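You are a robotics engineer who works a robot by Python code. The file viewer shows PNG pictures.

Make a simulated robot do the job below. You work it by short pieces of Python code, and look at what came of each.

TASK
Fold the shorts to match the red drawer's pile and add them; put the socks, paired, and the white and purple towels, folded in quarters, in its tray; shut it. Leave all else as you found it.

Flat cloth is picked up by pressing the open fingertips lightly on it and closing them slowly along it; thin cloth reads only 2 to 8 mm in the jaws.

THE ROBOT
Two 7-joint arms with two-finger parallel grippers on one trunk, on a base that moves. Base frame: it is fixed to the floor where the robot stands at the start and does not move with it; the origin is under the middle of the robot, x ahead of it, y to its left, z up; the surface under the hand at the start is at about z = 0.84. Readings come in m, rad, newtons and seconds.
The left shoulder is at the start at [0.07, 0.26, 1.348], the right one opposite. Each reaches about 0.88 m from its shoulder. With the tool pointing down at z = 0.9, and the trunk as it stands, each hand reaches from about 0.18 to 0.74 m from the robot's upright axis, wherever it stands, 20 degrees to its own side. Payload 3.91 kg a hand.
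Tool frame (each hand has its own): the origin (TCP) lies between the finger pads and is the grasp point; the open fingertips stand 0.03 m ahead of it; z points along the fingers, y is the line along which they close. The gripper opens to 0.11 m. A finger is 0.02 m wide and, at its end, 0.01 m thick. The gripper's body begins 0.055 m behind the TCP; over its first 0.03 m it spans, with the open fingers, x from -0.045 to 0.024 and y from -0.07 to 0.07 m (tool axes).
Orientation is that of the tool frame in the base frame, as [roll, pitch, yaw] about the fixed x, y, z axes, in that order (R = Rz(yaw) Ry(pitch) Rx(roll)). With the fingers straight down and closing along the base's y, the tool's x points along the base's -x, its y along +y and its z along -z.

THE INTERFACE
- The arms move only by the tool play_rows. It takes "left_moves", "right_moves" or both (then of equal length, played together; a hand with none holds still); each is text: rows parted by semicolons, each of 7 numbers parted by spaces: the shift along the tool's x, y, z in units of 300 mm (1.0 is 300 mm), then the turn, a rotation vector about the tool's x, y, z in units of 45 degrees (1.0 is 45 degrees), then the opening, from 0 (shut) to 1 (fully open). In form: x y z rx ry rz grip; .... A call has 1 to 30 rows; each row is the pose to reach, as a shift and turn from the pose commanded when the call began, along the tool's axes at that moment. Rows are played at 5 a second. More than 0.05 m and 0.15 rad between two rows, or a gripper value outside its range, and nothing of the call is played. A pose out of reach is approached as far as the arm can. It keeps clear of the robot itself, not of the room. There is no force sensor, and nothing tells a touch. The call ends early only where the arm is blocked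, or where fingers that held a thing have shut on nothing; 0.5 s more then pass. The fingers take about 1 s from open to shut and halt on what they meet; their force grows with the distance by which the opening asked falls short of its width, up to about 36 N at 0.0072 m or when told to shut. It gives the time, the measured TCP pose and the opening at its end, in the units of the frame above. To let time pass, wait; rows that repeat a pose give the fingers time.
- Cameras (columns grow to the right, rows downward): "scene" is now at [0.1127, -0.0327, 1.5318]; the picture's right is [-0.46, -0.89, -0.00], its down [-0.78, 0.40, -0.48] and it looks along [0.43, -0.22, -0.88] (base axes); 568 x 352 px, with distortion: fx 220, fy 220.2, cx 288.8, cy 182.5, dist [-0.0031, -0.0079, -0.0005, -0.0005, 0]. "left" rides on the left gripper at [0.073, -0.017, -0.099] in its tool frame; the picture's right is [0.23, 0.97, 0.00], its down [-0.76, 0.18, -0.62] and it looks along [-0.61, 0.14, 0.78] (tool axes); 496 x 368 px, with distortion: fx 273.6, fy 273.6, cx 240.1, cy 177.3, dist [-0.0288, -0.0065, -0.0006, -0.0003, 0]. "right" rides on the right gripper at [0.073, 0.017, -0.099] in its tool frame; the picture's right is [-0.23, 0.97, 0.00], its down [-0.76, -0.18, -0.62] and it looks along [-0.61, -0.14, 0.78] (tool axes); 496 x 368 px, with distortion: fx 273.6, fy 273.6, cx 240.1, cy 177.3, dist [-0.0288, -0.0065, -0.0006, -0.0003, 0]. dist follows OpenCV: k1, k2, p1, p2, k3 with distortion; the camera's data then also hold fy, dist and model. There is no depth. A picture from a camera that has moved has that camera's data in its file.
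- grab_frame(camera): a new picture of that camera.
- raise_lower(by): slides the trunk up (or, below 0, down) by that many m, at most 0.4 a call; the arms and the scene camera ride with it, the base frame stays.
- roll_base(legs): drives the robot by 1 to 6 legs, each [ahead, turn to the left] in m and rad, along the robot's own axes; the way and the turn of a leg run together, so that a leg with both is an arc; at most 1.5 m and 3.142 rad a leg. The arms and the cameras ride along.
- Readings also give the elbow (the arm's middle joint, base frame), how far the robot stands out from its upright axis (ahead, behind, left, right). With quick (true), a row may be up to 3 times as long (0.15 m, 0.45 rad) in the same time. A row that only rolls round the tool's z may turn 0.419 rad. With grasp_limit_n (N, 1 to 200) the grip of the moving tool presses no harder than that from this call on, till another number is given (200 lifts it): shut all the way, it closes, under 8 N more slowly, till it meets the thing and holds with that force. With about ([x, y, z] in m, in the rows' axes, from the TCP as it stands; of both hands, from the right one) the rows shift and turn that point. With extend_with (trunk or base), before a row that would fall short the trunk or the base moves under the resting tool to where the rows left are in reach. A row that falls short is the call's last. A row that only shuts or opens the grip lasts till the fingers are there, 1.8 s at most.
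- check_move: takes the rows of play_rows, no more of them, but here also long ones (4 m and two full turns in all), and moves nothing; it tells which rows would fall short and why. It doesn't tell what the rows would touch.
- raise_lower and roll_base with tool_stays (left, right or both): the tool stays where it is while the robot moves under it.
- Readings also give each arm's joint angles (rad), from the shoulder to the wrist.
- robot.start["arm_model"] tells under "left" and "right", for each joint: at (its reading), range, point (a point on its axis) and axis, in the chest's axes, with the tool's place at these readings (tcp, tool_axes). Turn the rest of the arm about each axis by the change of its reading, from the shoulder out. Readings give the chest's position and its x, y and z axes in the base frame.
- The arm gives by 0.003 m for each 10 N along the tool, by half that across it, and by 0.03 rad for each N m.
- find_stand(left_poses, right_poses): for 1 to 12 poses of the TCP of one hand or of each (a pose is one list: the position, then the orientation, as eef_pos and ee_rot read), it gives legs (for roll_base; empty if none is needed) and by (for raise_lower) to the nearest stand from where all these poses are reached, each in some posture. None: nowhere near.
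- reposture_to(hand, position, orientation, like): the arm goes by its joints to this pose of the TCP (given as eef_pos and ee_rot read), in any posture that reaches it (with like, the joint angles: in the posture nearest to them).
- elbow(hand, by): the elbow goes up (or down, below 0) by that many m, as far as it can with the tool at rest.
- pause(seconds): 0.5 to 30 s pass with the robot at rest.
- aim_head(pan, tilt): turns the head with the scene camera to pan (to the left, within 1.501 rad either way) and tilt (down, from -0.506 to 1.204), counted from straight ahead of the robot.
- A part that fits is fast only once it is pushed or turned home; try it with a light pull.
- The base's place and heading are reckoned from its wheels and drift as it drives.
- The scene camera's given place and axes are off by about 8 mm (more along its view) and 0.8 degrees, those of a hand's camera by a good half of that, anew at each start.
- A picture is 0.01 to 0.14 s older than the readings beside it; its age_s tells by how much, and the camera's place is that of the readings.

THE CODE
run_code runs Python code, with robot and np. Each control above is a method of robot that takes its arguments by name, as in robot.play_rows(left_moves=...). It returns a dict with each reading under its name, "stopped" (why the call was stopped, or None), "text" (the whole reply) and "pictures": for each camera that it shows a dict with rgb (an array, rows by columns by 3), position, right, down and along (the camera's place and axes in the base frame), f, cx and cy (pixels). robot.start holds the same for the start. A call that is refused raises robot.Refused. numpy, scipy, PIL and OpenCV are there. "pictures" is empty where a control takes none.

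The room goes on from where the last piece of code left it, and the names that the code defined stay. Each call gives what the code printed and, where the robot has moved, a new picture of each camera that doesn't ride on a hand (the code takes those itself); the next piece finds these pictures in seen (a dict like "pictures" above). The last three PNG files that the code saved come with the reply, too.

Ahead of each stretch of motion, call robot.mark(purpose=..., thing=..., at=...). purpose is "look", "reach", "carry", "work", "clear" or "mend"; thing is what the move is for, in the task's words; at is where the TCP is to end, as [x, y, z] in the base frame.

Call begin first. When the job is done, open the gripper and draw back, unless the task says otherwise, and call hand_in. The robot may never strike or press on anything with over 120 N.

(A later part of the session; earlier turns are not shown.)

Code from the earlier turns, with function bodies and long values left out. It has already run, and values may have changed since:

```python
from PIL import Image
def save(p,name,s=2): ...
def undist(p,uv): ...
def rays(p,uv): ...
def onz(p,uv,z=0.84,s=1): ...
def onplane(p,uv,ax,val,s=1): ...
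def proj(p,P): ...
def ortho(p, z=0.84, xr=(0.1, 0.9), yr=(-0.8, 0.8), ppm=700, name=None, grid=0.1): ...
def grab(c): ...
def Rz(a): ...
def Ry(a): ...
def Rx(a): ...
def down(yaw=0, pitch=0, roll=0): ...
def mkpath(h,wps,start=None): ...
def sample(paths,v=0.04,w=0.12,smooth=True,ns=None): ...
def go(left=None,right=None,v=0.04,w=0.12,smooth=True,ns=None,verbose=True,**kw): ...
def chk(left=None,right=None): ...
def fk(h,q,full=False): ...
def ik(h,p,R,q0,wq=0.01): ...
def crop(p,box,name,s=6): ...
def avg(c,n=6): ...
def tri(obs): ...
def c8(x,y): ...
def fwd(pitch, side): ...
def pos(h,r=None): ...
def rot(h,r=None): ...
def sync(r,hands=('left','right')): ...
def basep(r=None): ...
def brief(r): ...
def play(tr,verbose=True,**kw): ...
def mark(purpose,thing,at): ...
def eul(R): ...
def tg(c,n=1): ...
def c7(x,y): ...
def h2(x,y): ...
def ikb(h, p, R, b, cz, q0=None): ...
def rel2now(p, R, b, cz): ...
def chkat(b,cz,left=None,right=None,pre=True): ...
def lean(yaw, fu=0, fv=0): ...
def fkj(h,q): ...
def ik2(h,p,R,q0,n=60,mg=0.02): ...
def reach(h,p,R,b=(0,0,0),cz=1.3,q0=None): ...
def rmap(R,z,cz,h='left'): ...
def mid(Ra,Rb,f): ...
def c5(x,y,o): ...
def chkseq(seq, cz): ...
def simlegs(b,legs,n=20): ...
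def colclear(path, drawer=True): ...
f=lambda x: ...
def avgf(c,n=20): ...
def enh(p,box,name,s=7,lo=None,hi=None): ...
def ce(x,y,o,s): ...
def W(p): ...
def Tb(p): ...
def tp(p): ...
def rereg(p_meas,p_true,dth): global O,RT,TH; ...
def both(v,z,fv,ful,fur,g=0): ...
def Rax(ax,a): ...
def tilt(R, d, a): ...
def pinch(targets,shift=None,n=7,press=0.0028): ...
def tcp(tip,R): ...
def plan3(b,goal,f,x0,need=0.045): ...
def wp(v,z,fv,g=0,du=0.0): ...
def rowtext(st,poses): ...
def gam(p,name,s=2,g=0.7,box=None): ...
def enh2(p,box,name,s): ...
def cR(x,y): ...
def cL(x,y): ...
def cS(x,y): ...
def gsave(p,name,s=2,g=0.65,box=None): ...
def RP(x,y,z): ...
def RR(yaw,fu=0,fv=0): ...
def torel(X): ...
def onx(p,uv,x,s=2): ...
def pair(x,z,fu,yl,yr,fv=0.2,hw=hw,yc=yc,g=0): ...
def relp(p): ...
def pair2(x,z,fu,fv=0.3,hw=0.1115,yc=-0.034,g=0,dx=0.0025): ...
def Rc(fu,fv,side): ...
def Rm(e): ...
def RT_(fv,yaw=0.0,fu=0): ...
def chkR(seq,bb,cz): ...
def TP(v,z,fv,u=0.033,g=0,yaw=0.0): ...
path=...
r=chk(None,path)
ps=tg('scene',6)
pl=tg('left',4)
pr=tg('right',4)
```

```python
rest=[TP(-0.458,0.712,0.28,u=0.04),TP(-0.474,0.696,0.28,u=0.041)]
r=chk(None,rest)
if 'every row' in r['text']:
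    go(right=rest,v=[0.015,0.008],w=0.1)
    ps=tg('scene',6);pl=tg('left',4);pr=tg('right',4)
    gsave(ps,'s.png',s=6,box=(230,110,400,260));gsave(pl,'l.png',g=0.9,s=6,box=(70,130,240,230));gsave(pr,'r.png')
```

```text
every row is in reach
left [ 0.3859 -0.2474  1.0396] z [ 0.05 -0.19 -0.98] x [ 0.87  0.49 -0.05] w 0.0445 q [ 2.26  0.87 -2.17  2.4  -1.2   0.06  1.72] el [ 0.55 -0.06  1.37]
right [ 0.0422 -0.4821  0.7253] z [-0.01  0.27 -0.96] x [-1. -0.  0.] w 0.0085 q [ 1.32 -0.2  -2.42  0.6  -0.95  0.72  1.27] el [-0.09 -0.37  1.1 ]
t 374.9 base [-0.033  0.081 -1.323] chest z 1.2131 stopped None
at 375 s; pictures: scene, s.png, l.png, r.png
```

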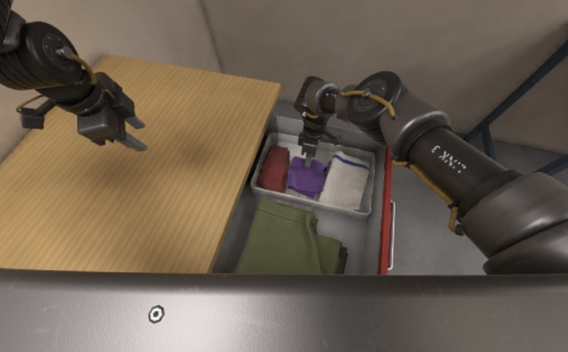

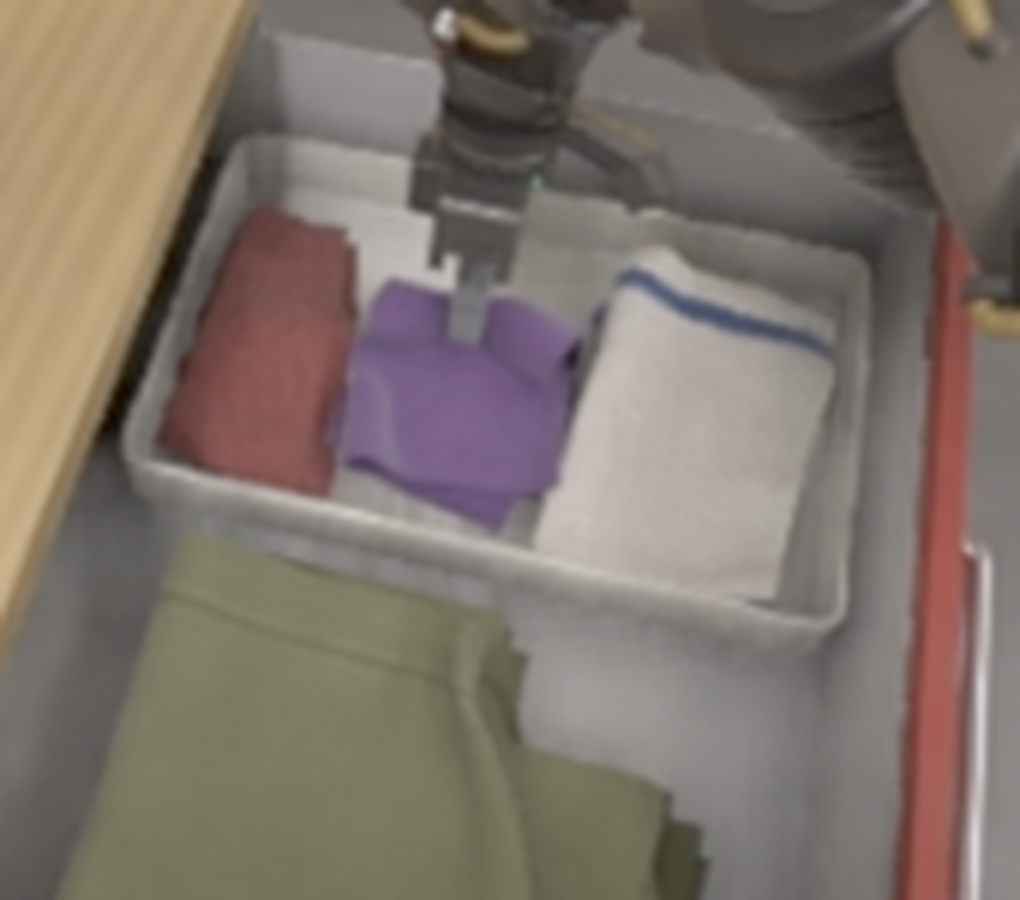

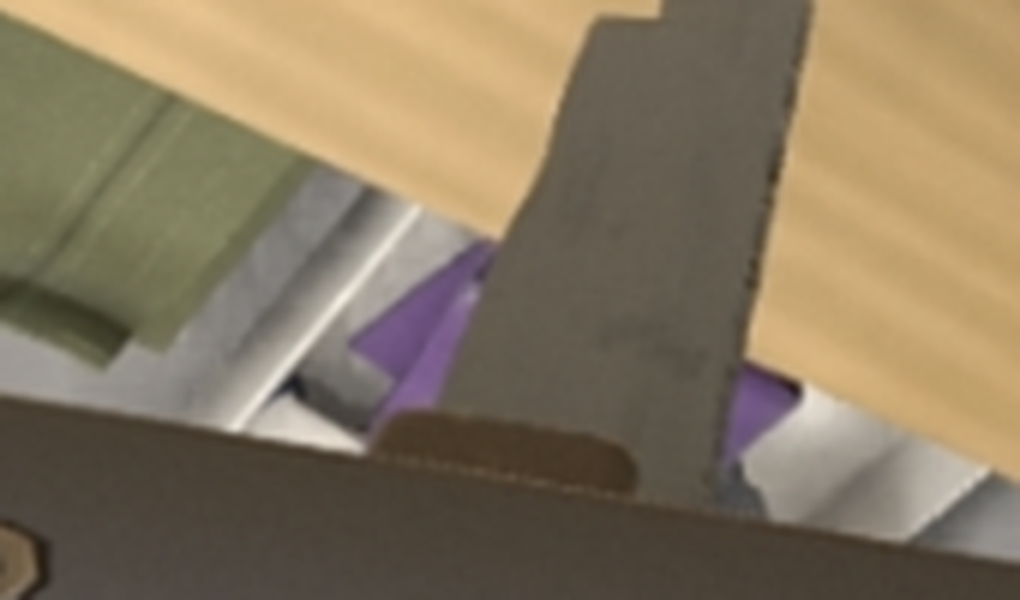

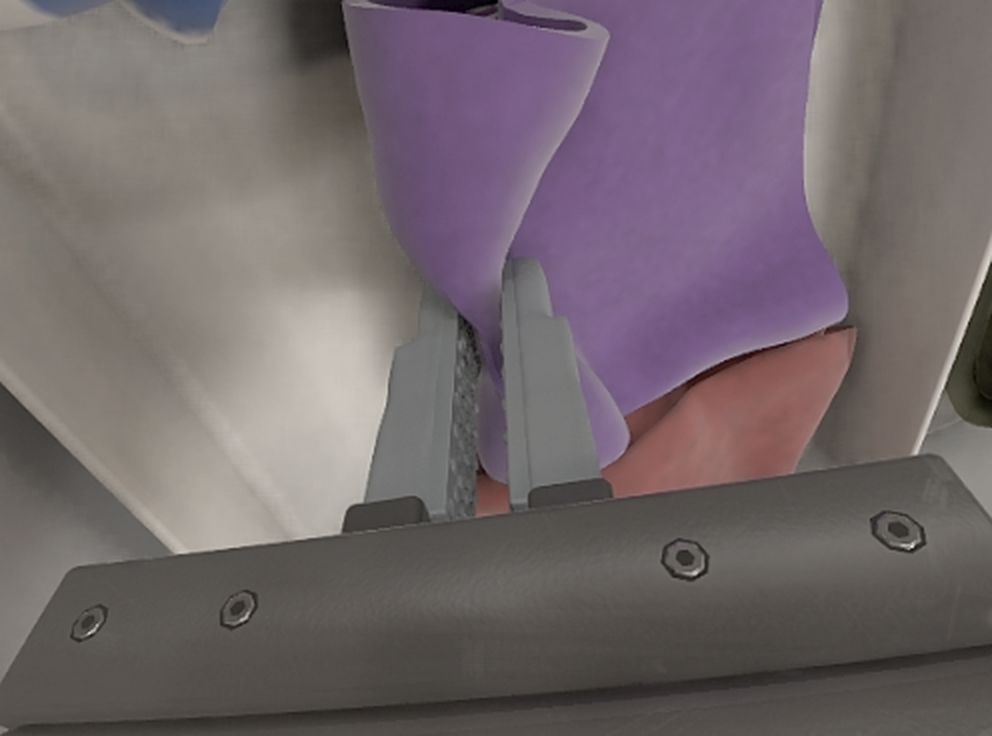

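```python
ps=tg('scene',20)
raw=ortho(ps,0.68,(-0.08,0.15),(-0.56,-0.31),4000,'o.png',0.025)
im=np.array(Image.open('o.png')).astype(float);Image.fromarray((255*np.clip(im/170,0,1)**0.8).astype(np.uint8)).save('o.png')
enh(ps,(280,150,335,205),'s.png',s=16,lo=20,hi=150)
pl=tg('left',10)
for nm,a_,c_ in [('low corner',ce(500,527,(230,110),6),ce(348,348,(70,130),6)),('top corner',ce(555,485,(230,110),6),ce(368,443,(70,130),6))]:
    print(nm,tri([(ps,a_),(pl,c_)]))
print(onz(pr,(845,305),0.70,2),onz(pr,(805,150),0.685,2),onz(pr,(820,5),0.685,2))
```

```text
low corner (array([-0.00895849, -0.35812757,  0.66217535]), [array([-0. ,  0.1]), array([0.1, 0.1])])
top corner (array([-0.03512362, -0.38355573,  0.67969795]), [array([-0.1,  0.4]), array([0.5, 0.5])])
[[ 0.09720493 -0.35218639  0.7       ]] [[ 0.04302691 -0.36350135  0.685     ]] [[ 0.00327114 -0.36386887  0.685     ]]
at 375 s; pictures: o.png, s.png
```

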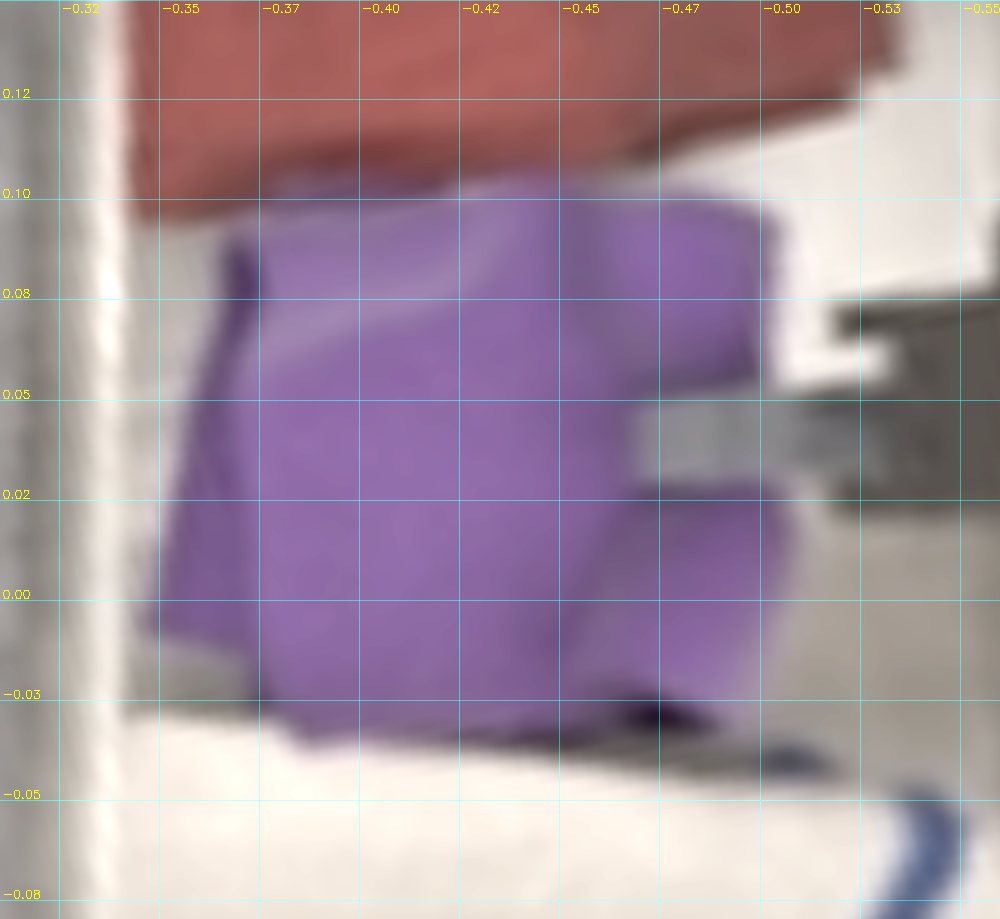

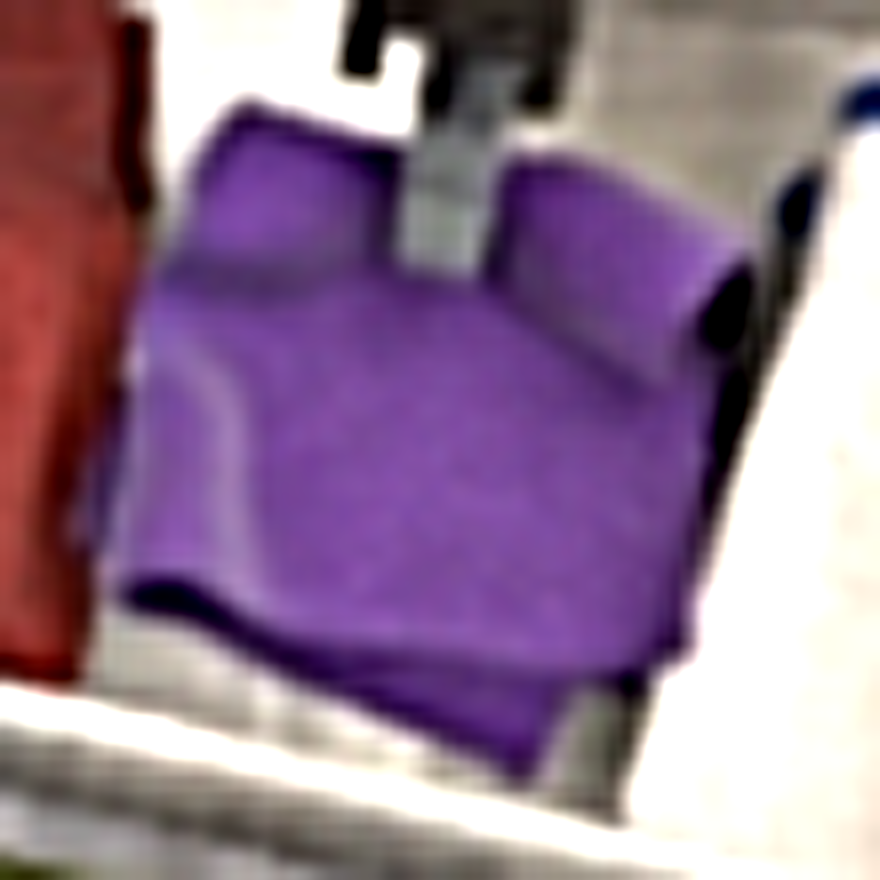

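```python
rest=[TP(-0.495,0.70,0.15,u=0.039),TP(-0.515,0.695,-0.02,u=0.037)]
r=chk(None,rest)
if 'every row' in r['text']:
    go(right=rest,v=[0.008,0.008],w=0.06)
    ps=tg('scene',16);pl=tg('left',6);pr=tg('right',4)
    raw=ortho(ps,0.68,(-0.08,0.15),(-0.58,-0.31),3600,'o.png',0.025)
    im=np.array(Image.open('o.png')).astype(float);Image.fromarray((255*np.clip(im/170,0,1)**0.8).astype(np.uint8)).save('o.png')
    gsave(pl,'l.png',g=0.9,s=6,box=(70,130,240,230));gsave(pr,'r.png')
```

```text
every row is in reach
left [ 0.3856 -0.2474  1.0397] z [ 0.05 -0.19 -0.98] x [ 0.87  0.49 -0.05] w 0.0445 q [ 2.27  0.87 -2.17  2.4  -1.2   0.06  1.72] el [ 0.55 -0.06  1.37]
right [ 0.037  -0.5132  0.7253] z [-0.   -0.02 -1.  ] x [-1. -0.  0.] w 0.0084 q [ 1.35 -0.06 -2.18  0.87 -0.97  0.17  1.3 ] el [-0.13 -0.39  1.11]
t 376.6 base [-0.033  0.081 -1.323] chest z 1.2127 stopped None
at 377 s; pictures: scene, o.png, l.png, r.png
```

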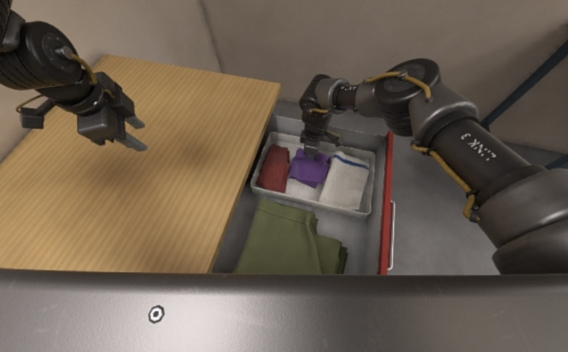

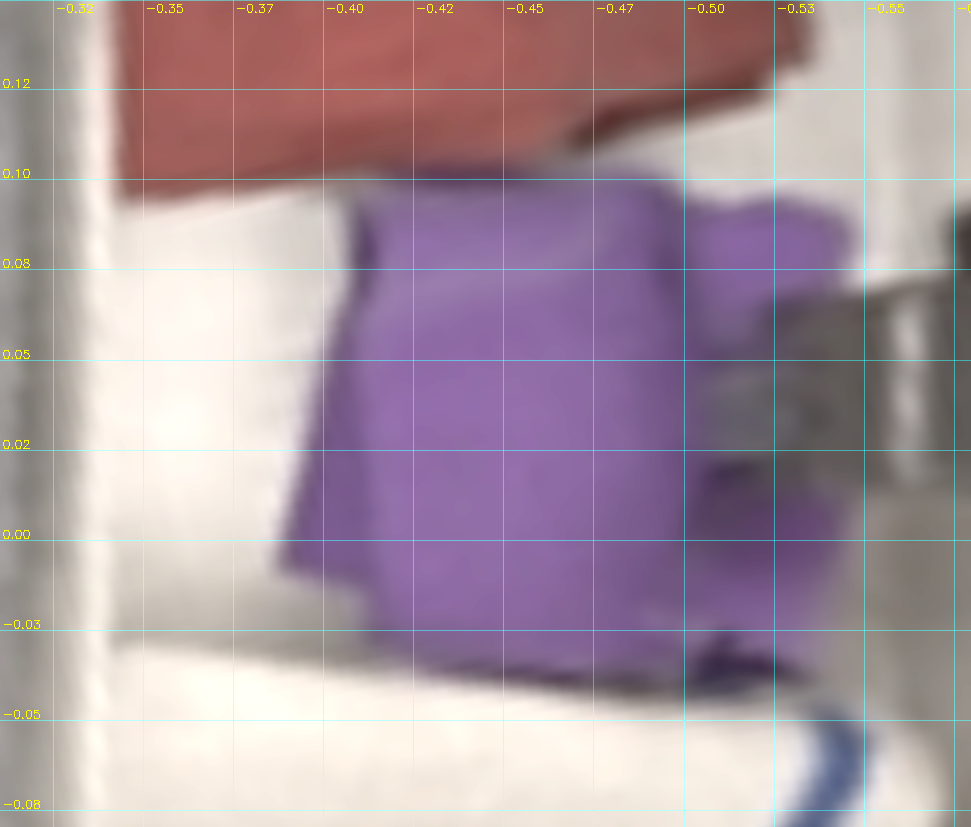

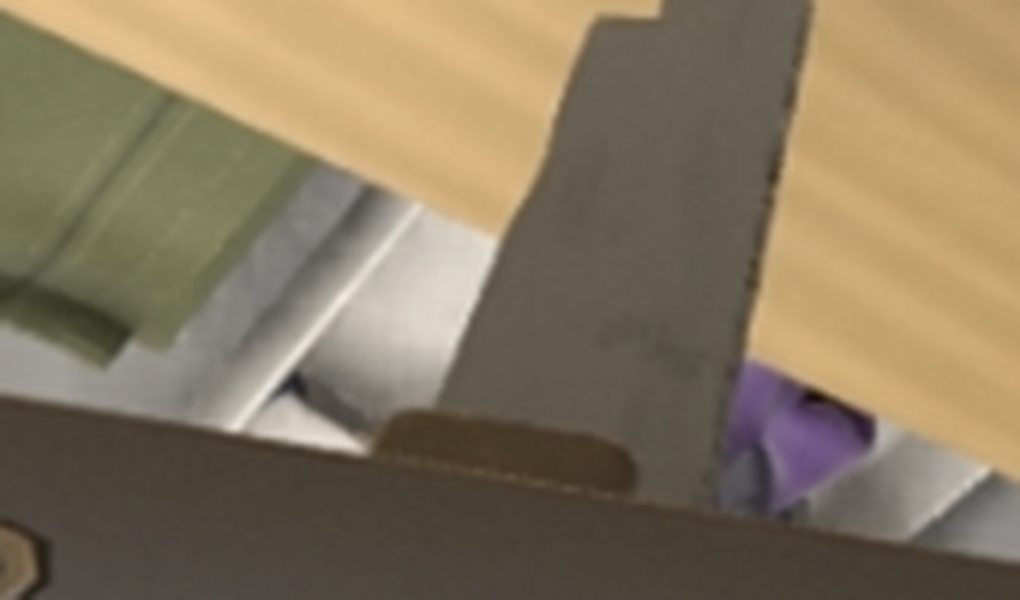

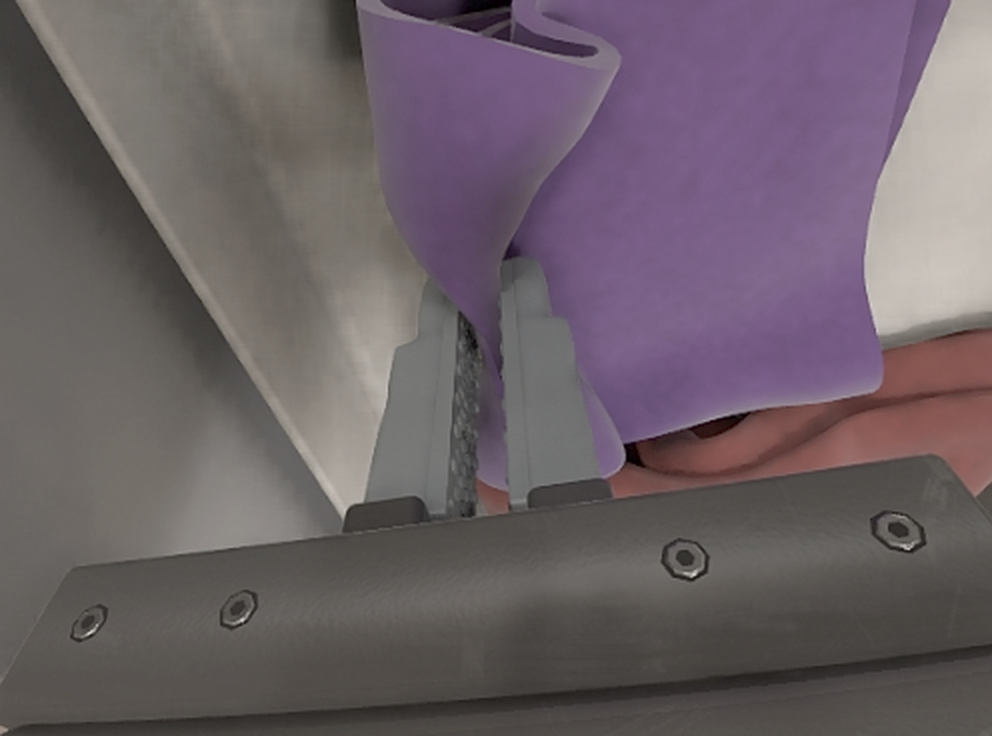

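```python
peel=[TP(-0.50,0.725,0.05,u=0.037),TP(-0.475,0.755,0.18,u=0.04),TP(-0.44,0.776,0.32,u=0.043)]
r=chk(None,peel)
def look3(xr=(-0.08,0.15),yr=(-0.58,-0.31)):
    global ps,pl,pr
    ps=tg('scene',16);pl=tg('left',6);pr=tg('right',4)
    ortho(ps,0.675,xr,yr,3600,'o.png',0.025)
    im=np.array(Image.open('o.png')).astype(float);Image.fromarray((255*np.clip(im/170,0,1)**0.8).astype(np.uint8)).save('o.png')
    gsave(pl,'l.png',g=0.9,s=6,box=(70,130,240,230));gsave(pr,'r.png')
if 'every row' in r['text']:
    mark('mend','purple towel: line up its halves',peel[-1][0])
    go(right=peel,v=0.014,w=0.07)
    look3((-0.08,0.15),(-0.58,-0.31))
```

```text
every row is in reach
left [ 0.3854 -0.2475  1.0398] z [ 0.05 -0.19 -0.98] x [ 0.87  0.49 -0.05] w 0.0445 q [ 2.27  0.87 -2.17  2.4  -1.2   0.06  1.72] el [ 0.55 -0.06  1.37]
right [ 0.044  -0.4495  0.8051] z [-0.    0.31 -0.95] x [-1. -0.  0.] w 0.0083 q [ 1.46 -0.03 -2.04  0.99 -1.2   0.46  1.3 ] el [-0.14 -0.4   1.16]
t 379.0 base [-0.033  0.081 -1.323] chest z 1.2127 stopped None
at 379 s; pictures: scene, o.png, l.png, r.png
```

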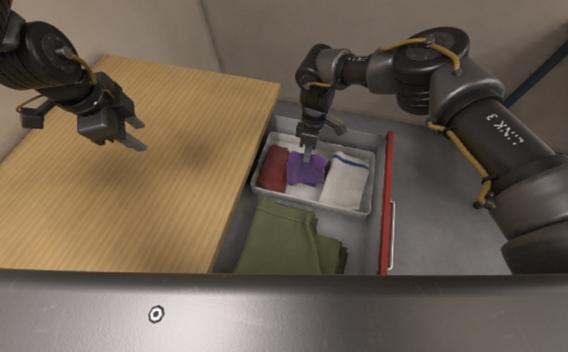

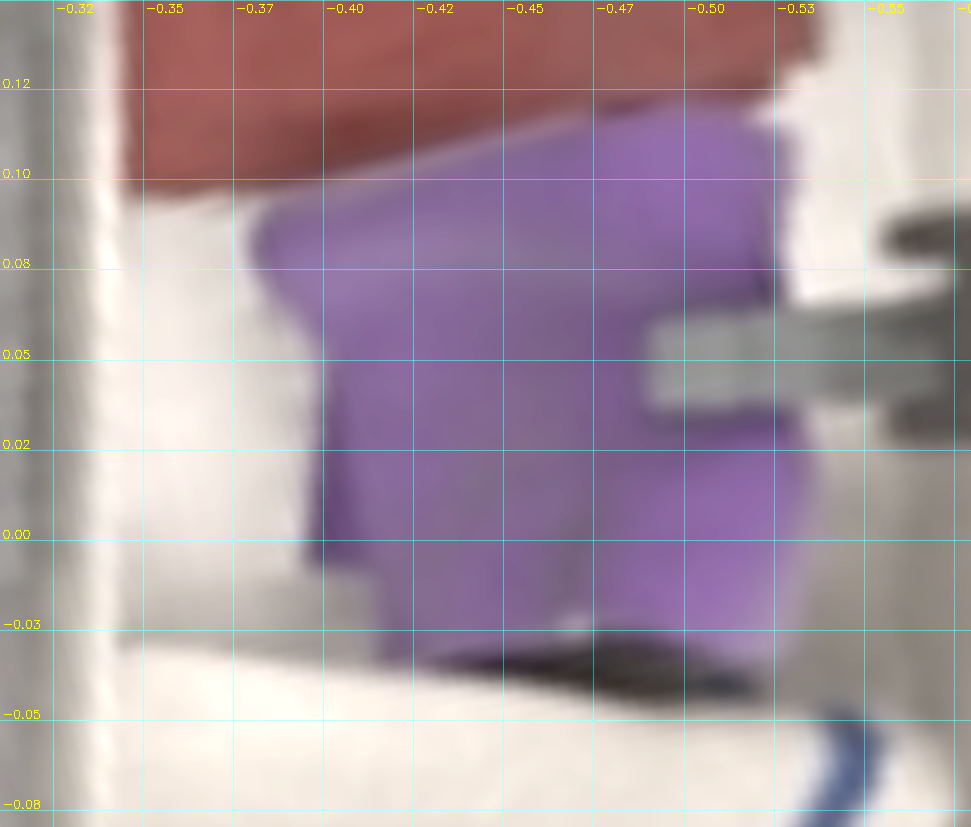

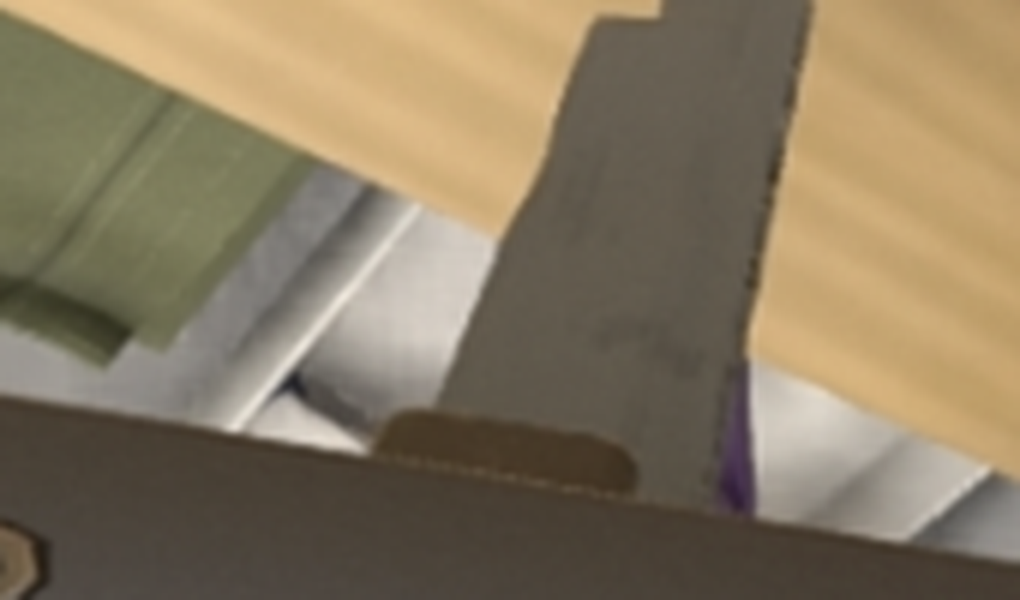

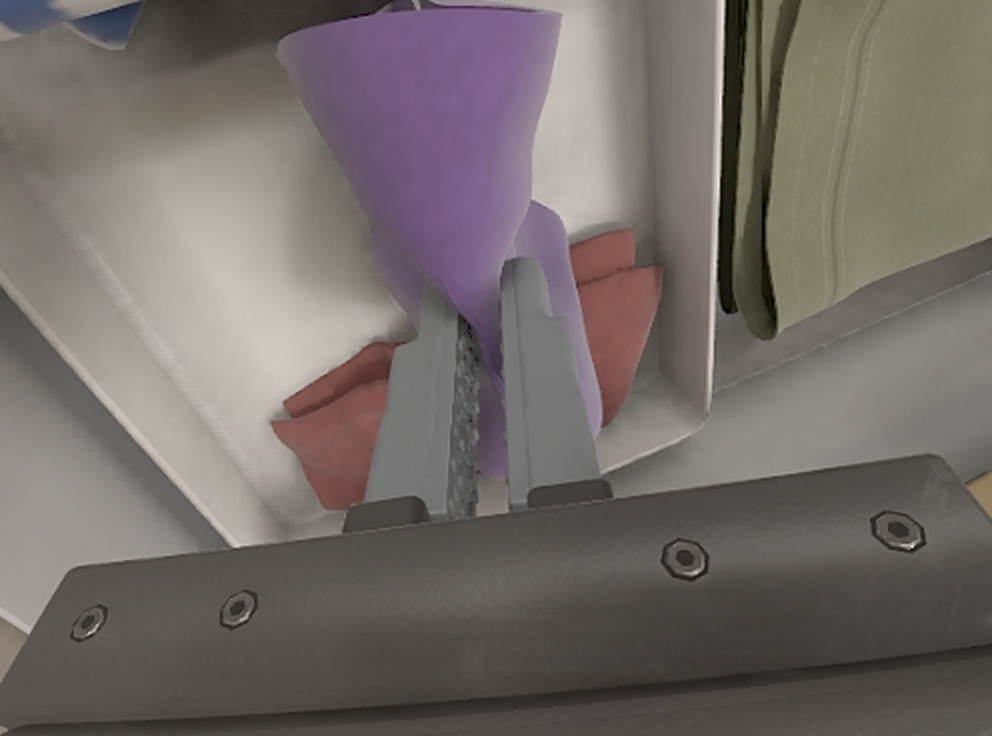

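```python
st=[TP(-0.433,0.781,0.34,u=0.066,yaw=-0.15)]
r=chk(None,st)
if 'every row' in r['text']:
    go(right=st,v=0.008,w=0.07)
    look3()
```

```text
every row is in reach
left [ 0.3858 -0.2473  1.0397] z [ 0.05 -0.19 -0.98] x [ 0.87  0.49 -0.05] w 0.0445 q [ 2.27  0.87 -2.17  2.4  -1.2   0.06  1.72] el [ 0.55 -0.06  1.37]
right [ 0.0665 -0.4429  0.8097] z [-0.    0.33 -0.94] x [-0.99  0.14  0.05] w 0.0083 q [ 1.45 -0.1  -2.02  0.89 -1.25  0.5   1.42] el [-0.11 -0.39  1.15]
t 380.3 base [-0.033  0.081 -1.323] chest z 1.2127 stopped None
at 381 s; pictures: scene, o.png, l.png, r.png
```

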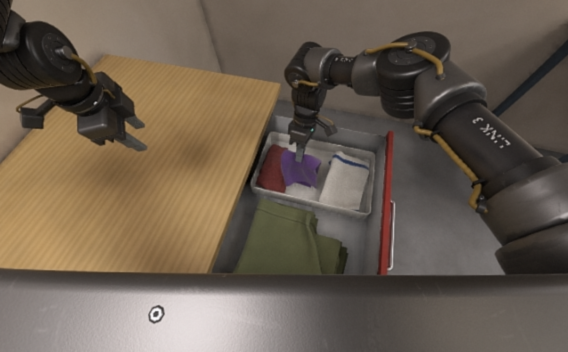

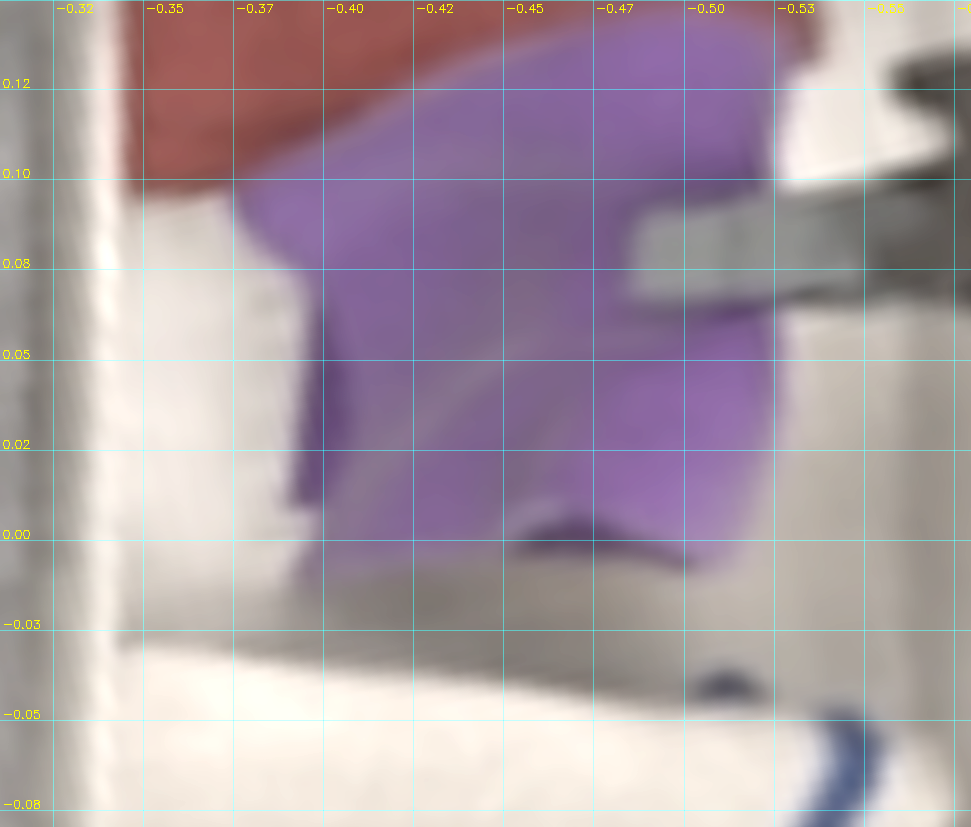

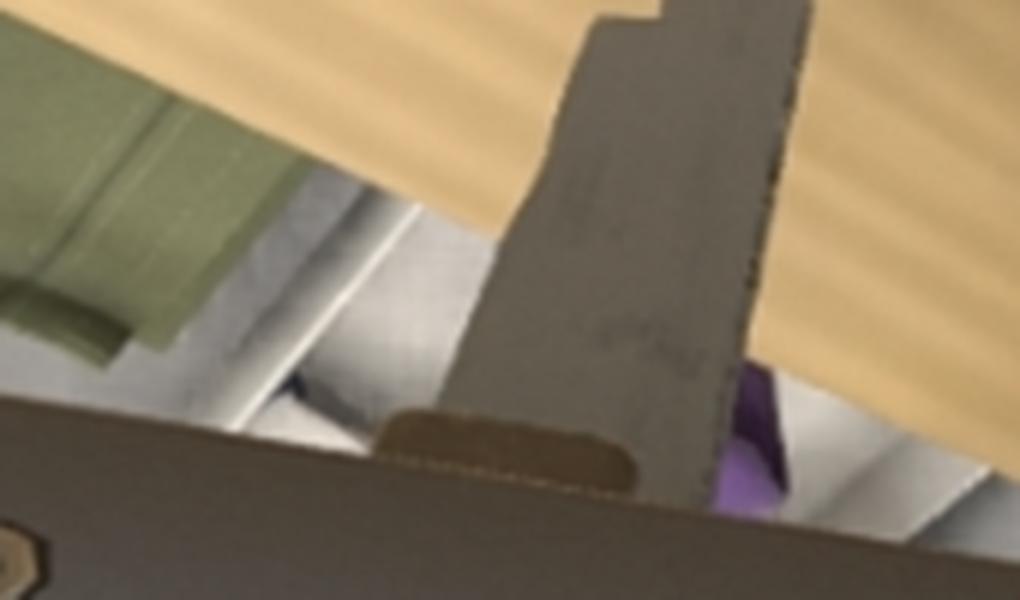

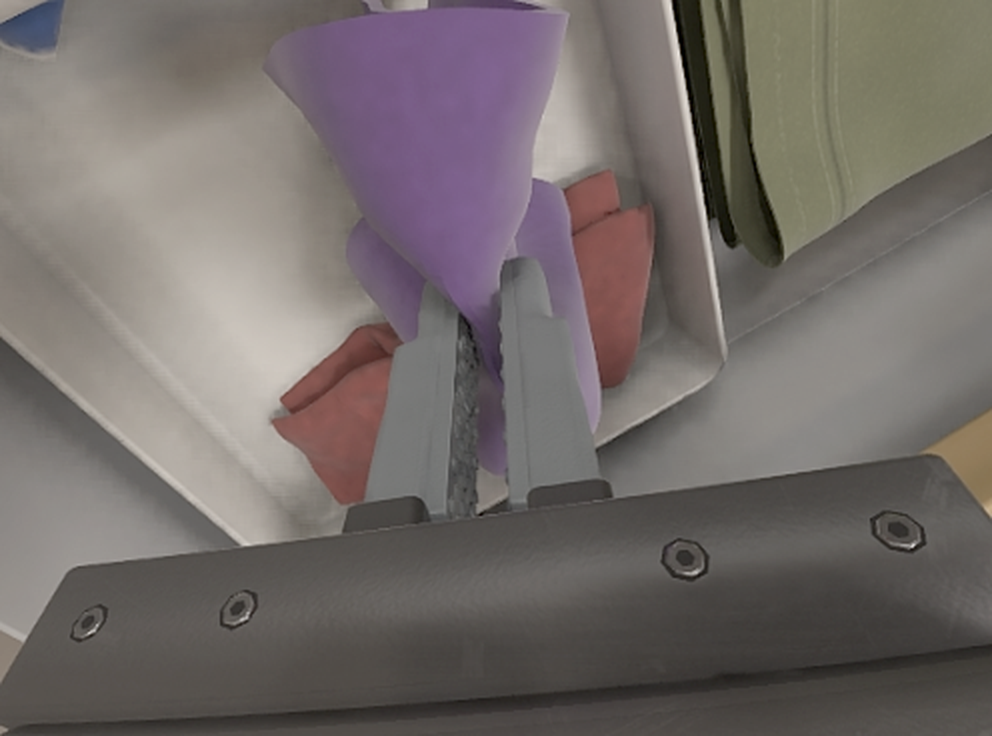

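```python
for z_ in (0.67,0.68,0.69):
    print(z_,onz(pr,(362,220),z_,2)[0].round(3),onz(pr,(347,255),z_,2)[0].round(3),onz(pr,(545,180),z_,2)[0].round(3),onz(pr,(570,215),z_,2)[0].round(3))
print(tri([(pr,h2(558,190)),(ps,proj(ps,[0.093,-0.376,0.675])[0])]))
enh(ps,(270,135,335,200),'s.png',s=14,lo=20,hi=150)
```

```text
0.67 [ 0.072 -0.455  0.67 ] [ 0.083 -0.469  0.67 ] [ 0.096 -0.37   0.67 ] [ 0.119 -0.364  0.67 ]
0.68 [ 0.069 -0.455  0.68 ] [ 0.08  -0.468  0.68 ] [ 0.092 -0.373  0.68 ] [ 0.114 -0.367  0.68 ]
0.69 [ 0.066 -0.454  0.69 ] [ 0.076 -0.467  0.69 ] [ 0.088 -0.377  0.69 ] [ 0.109 -0.371  0.69 ]
(array([ 0.09356299, -0.37114866,  0.68764173]), [array([-0.2, -2.8]), array([-0.5, -0.4])])
at 381 s; pictures: s.png
```

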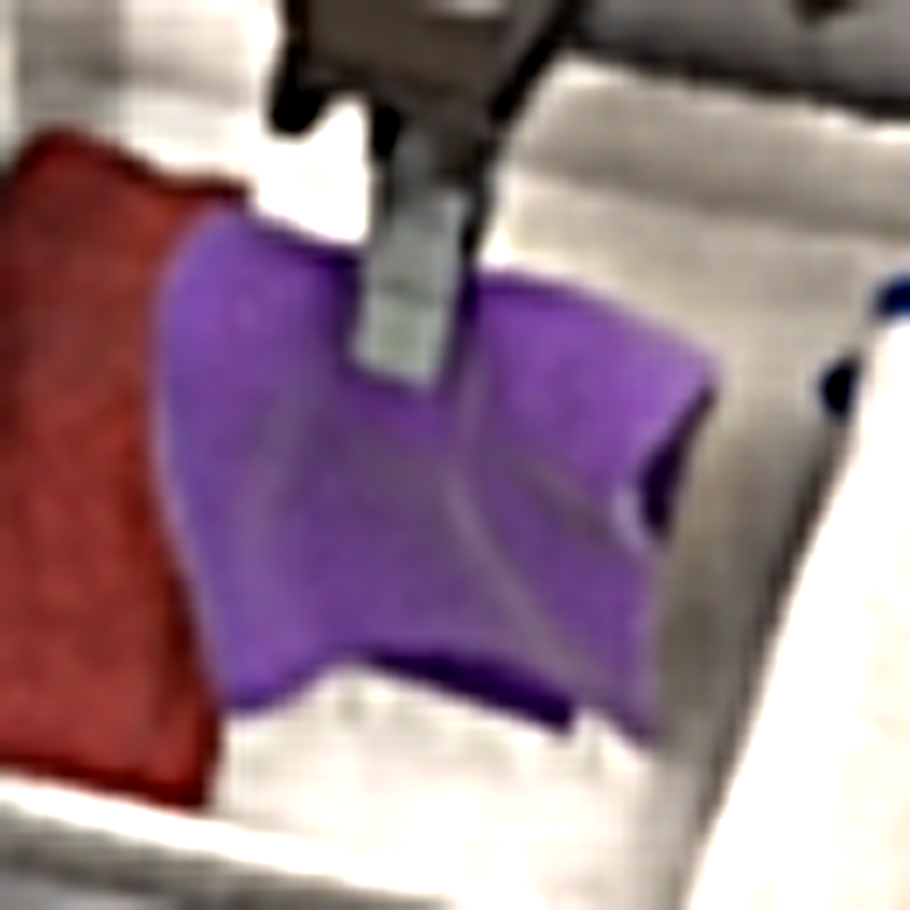

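```python
p2=[TP(-0.41,0.825,0.2,u=0.06,yaw=-0.08),TP(-0.32,0.865,-0.05,u=0.05),TP(-0.245,0.862,-0.12,u=0.048)]
p3=[TP(-0.245,0.835,-0.1,u=0.048),TP(-0.30,0.823,-0.05,u=0.048),TP(-0.36,0.79,0.1,u=0.048),TP(-0.40,0.765,0.18,u=0.048)]
r=chk(None,p2+p3)
if 'every row' in r['text']:
    mark('mend','purple towel: lay it in again',p3[-1][0])
    go(right=p2,v=0.026,w=0.1)
    ps=tg('scene',12);pl=tg('left',6);pr=tg('right',4)
    enh(ps,(265,170,335,240),'s.png',s=13,lo=20,hi=150);gsave(pl,'l.png',g=0.9,s=6,box=(20,110,190,210));gsave(pr,'r.png')
```

```text
every row is in reach
left [ 0.3859 -0.2471  1.0398] z [ 0.05 -0.19 -0.98] x [ 0.87  0.49 -0.05] w 0.0445 q [ 2.26  0.87 -2.17  2.4  -1.2   0.06  1.72] el [ 0.55 -0.07  1.37]
right [ 0.0488 -0.2406  0.8921] z [-0.   -0.12 -0.99] x [-1.  0.  0.] w 0.0083 q [ 1.74 -0.21 -1.98  2.15 -1.21 -0.16  2.56] el [-0.08 -0.38  1.26]
t 383.5 base [-0.033  0.081 -1.323] chest z 1.2144 stopped None
at 386 s; pictures: scene, s.png, l.png, r.png
```

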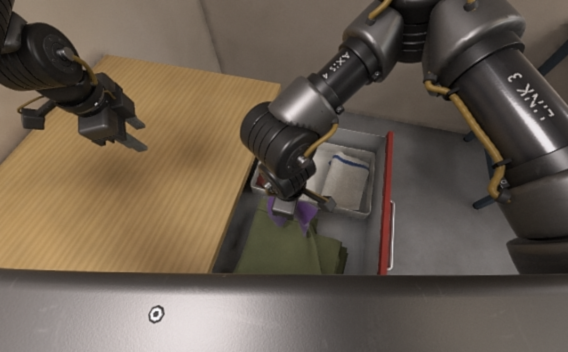

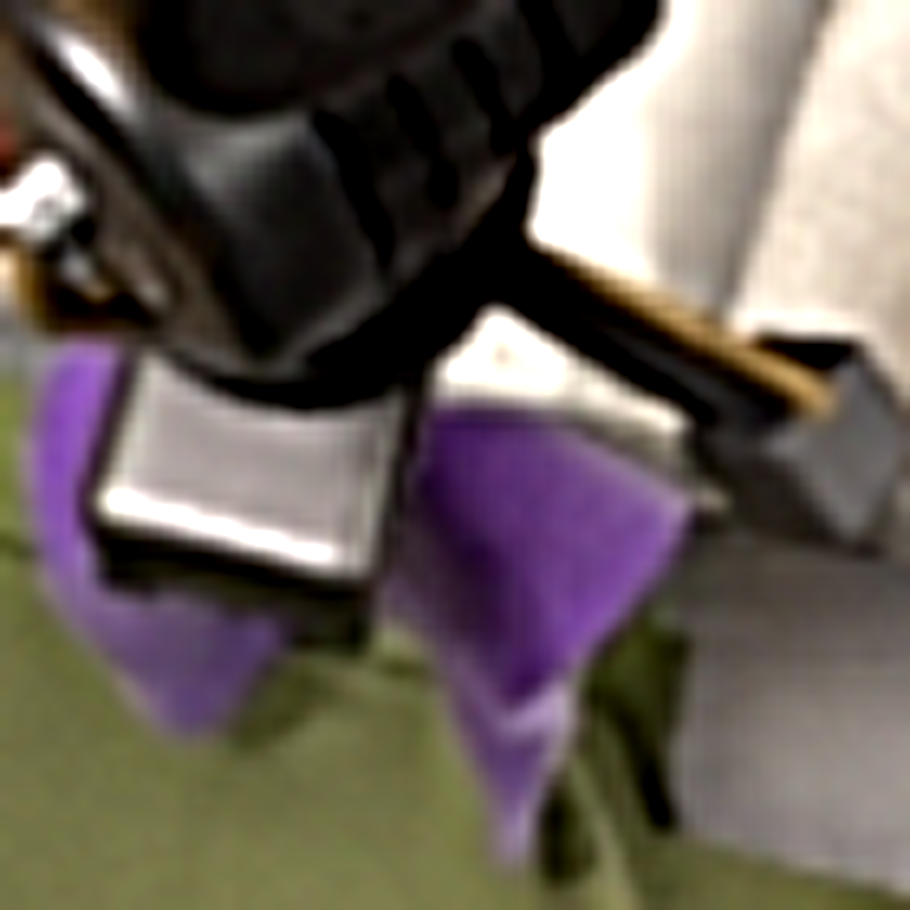

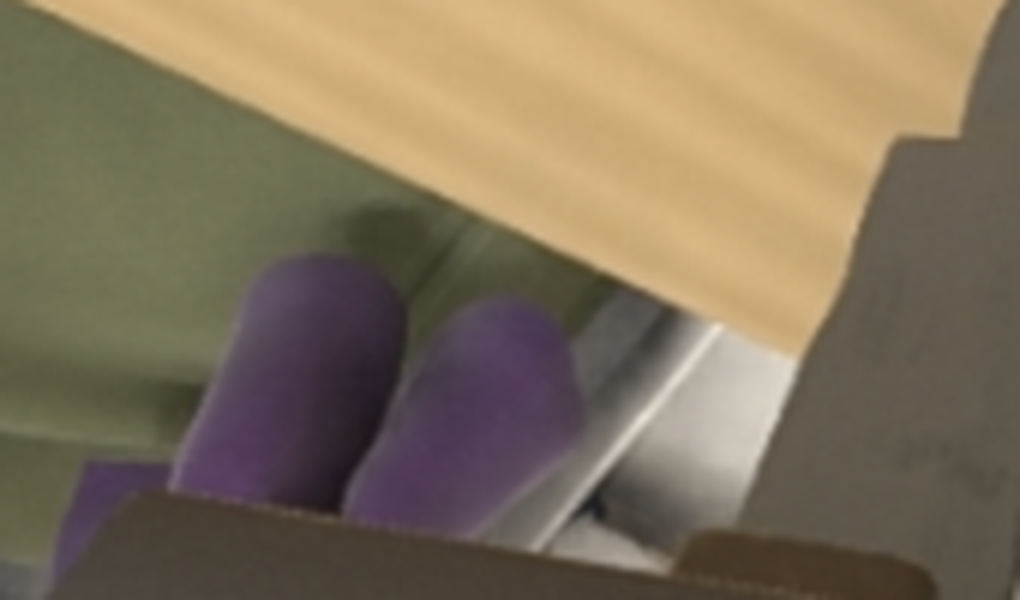

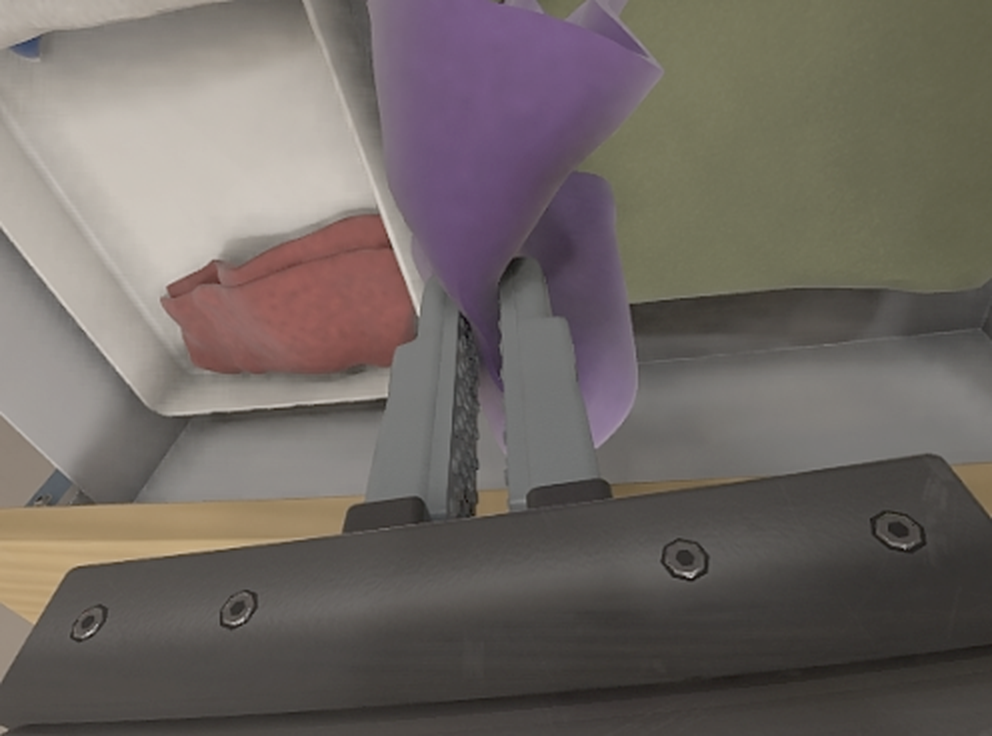

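```python
go(right=p3,v=[0.014,0.016,0.016,0.016],w=0.1)
look3((-0.08,0.15),(-0.54,-0.27))
```

```text
left [ 0.3858 -0.2476  1.0396] z [ 0.05 -0.19 -0.98] x [ 0.87  0.49 -0.05] w 0.0445 q [ 2.27  0.87 -2.17  2.4  -1.2   0.06  1.72] el [ 0.55 -0.06  1.37]
right [ 0.0489 -0.4055  0.795 ] z [ 0.    0.18 -0.98] x [-1.  0.  0.] w 0.0081 q [ 1.54  0.01 -2.14  1.39 -0.99  0.24  1.66] el [-0.15 -0.41  1.18]
t 389.4 base [-0.033  0.081 -1.323] chest z 1.2119 stopped None
at 390 s; pictures: scene, o.png, l.png, r.png
```

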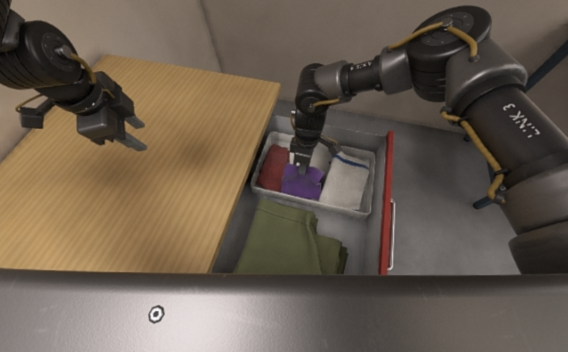

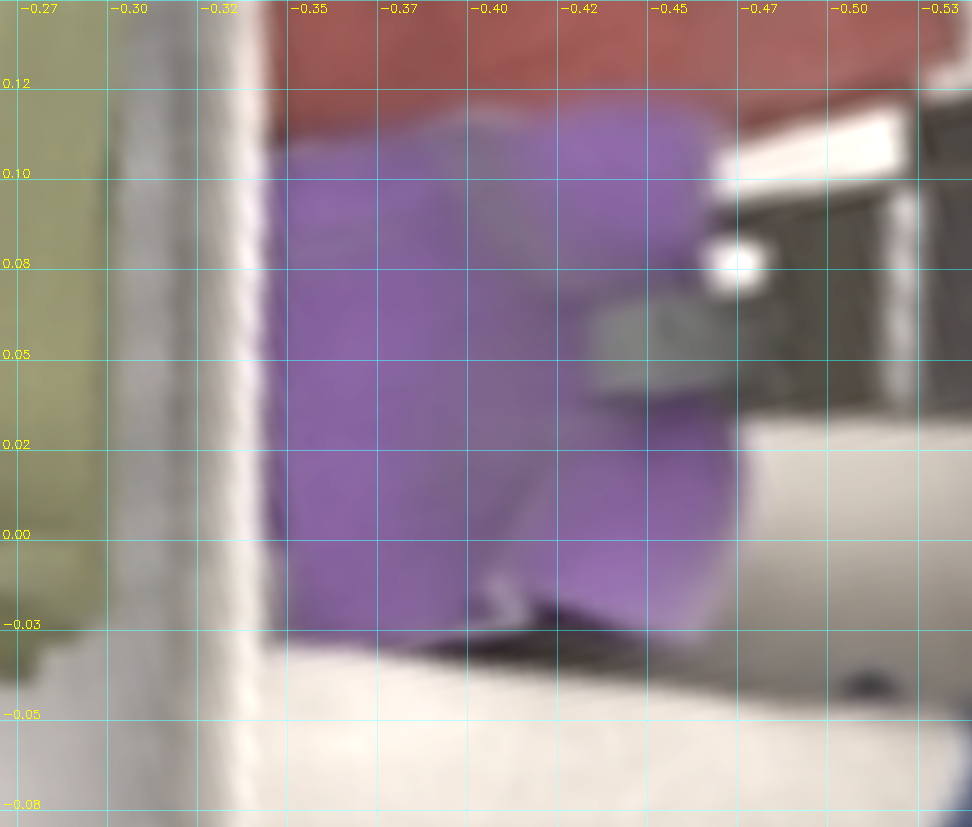

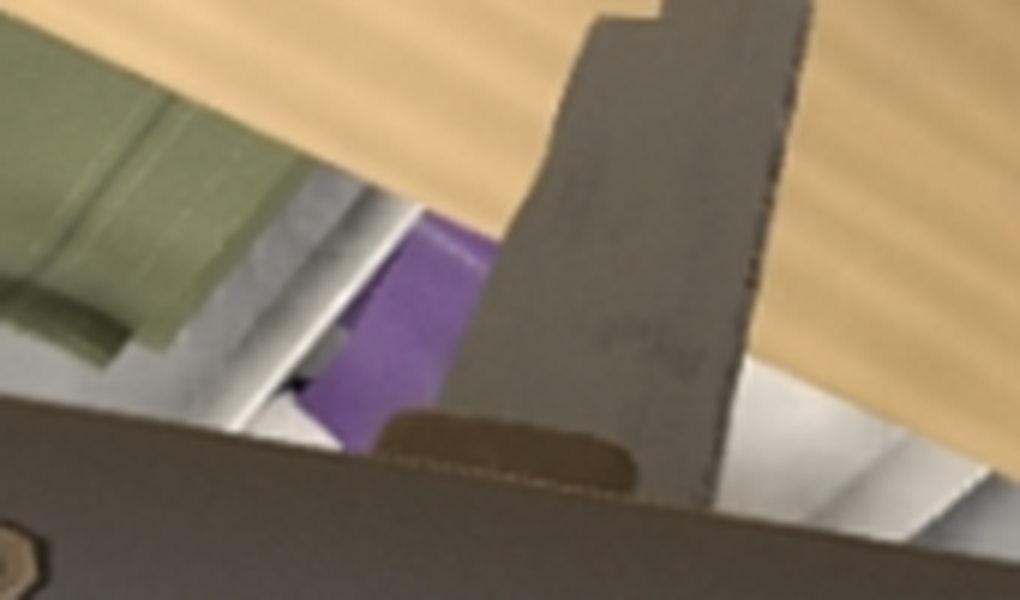

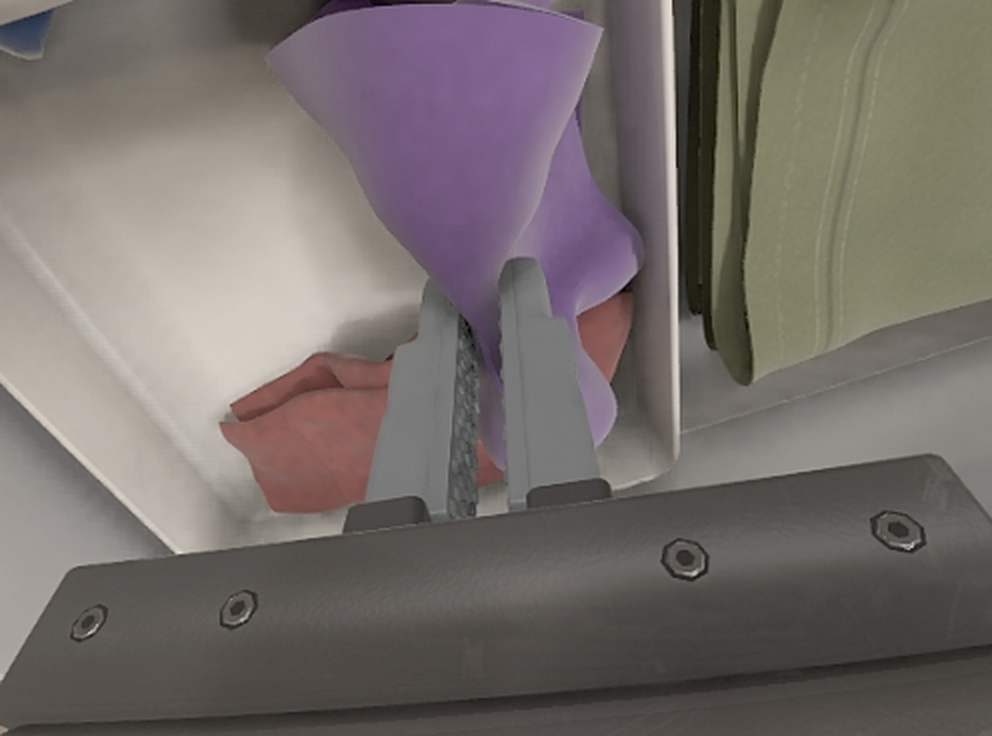

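```python
p4=[TP(-0.412,0.764,0.2,u=0.03,yaw=0.06),TP(-0.435,0.757,0.22,u=0.016,yaw=0.1)]
r=chk(None,p4)
if 'every row' in r['text']:
    go(right=p4,v=0.008,w=0.1)
    look3((-0.08,0.15),(-0.56,-0.29))
```

```text
every row is in reach
left [ 0.3858 -0.2474  1.0397] z [ 0.05 -0.19 -0.98] x [ 0.87  0.49 -0.05] w 0.0445 q [ 2.27  0.87 -2.17  2.4  -1.2   0.06  1.72] el [ 0.55 -0.06  1.37]
right [ 0.0171 -0.441   0.7866] z [ 0.    0.21 -0.98] x [-1.   -0.1  -0.02] w 0.0081 q [ 1.53  0.06 -2.2   1.29 -0.96  0.34  1.44] el [-0.17 -0.42  1.18]
t 391.8 base [-0.033  0.081 -1.323] chest z 1.2119 stopped None
at 392 s; pictures: scene, o.png, l.png, r.png
```

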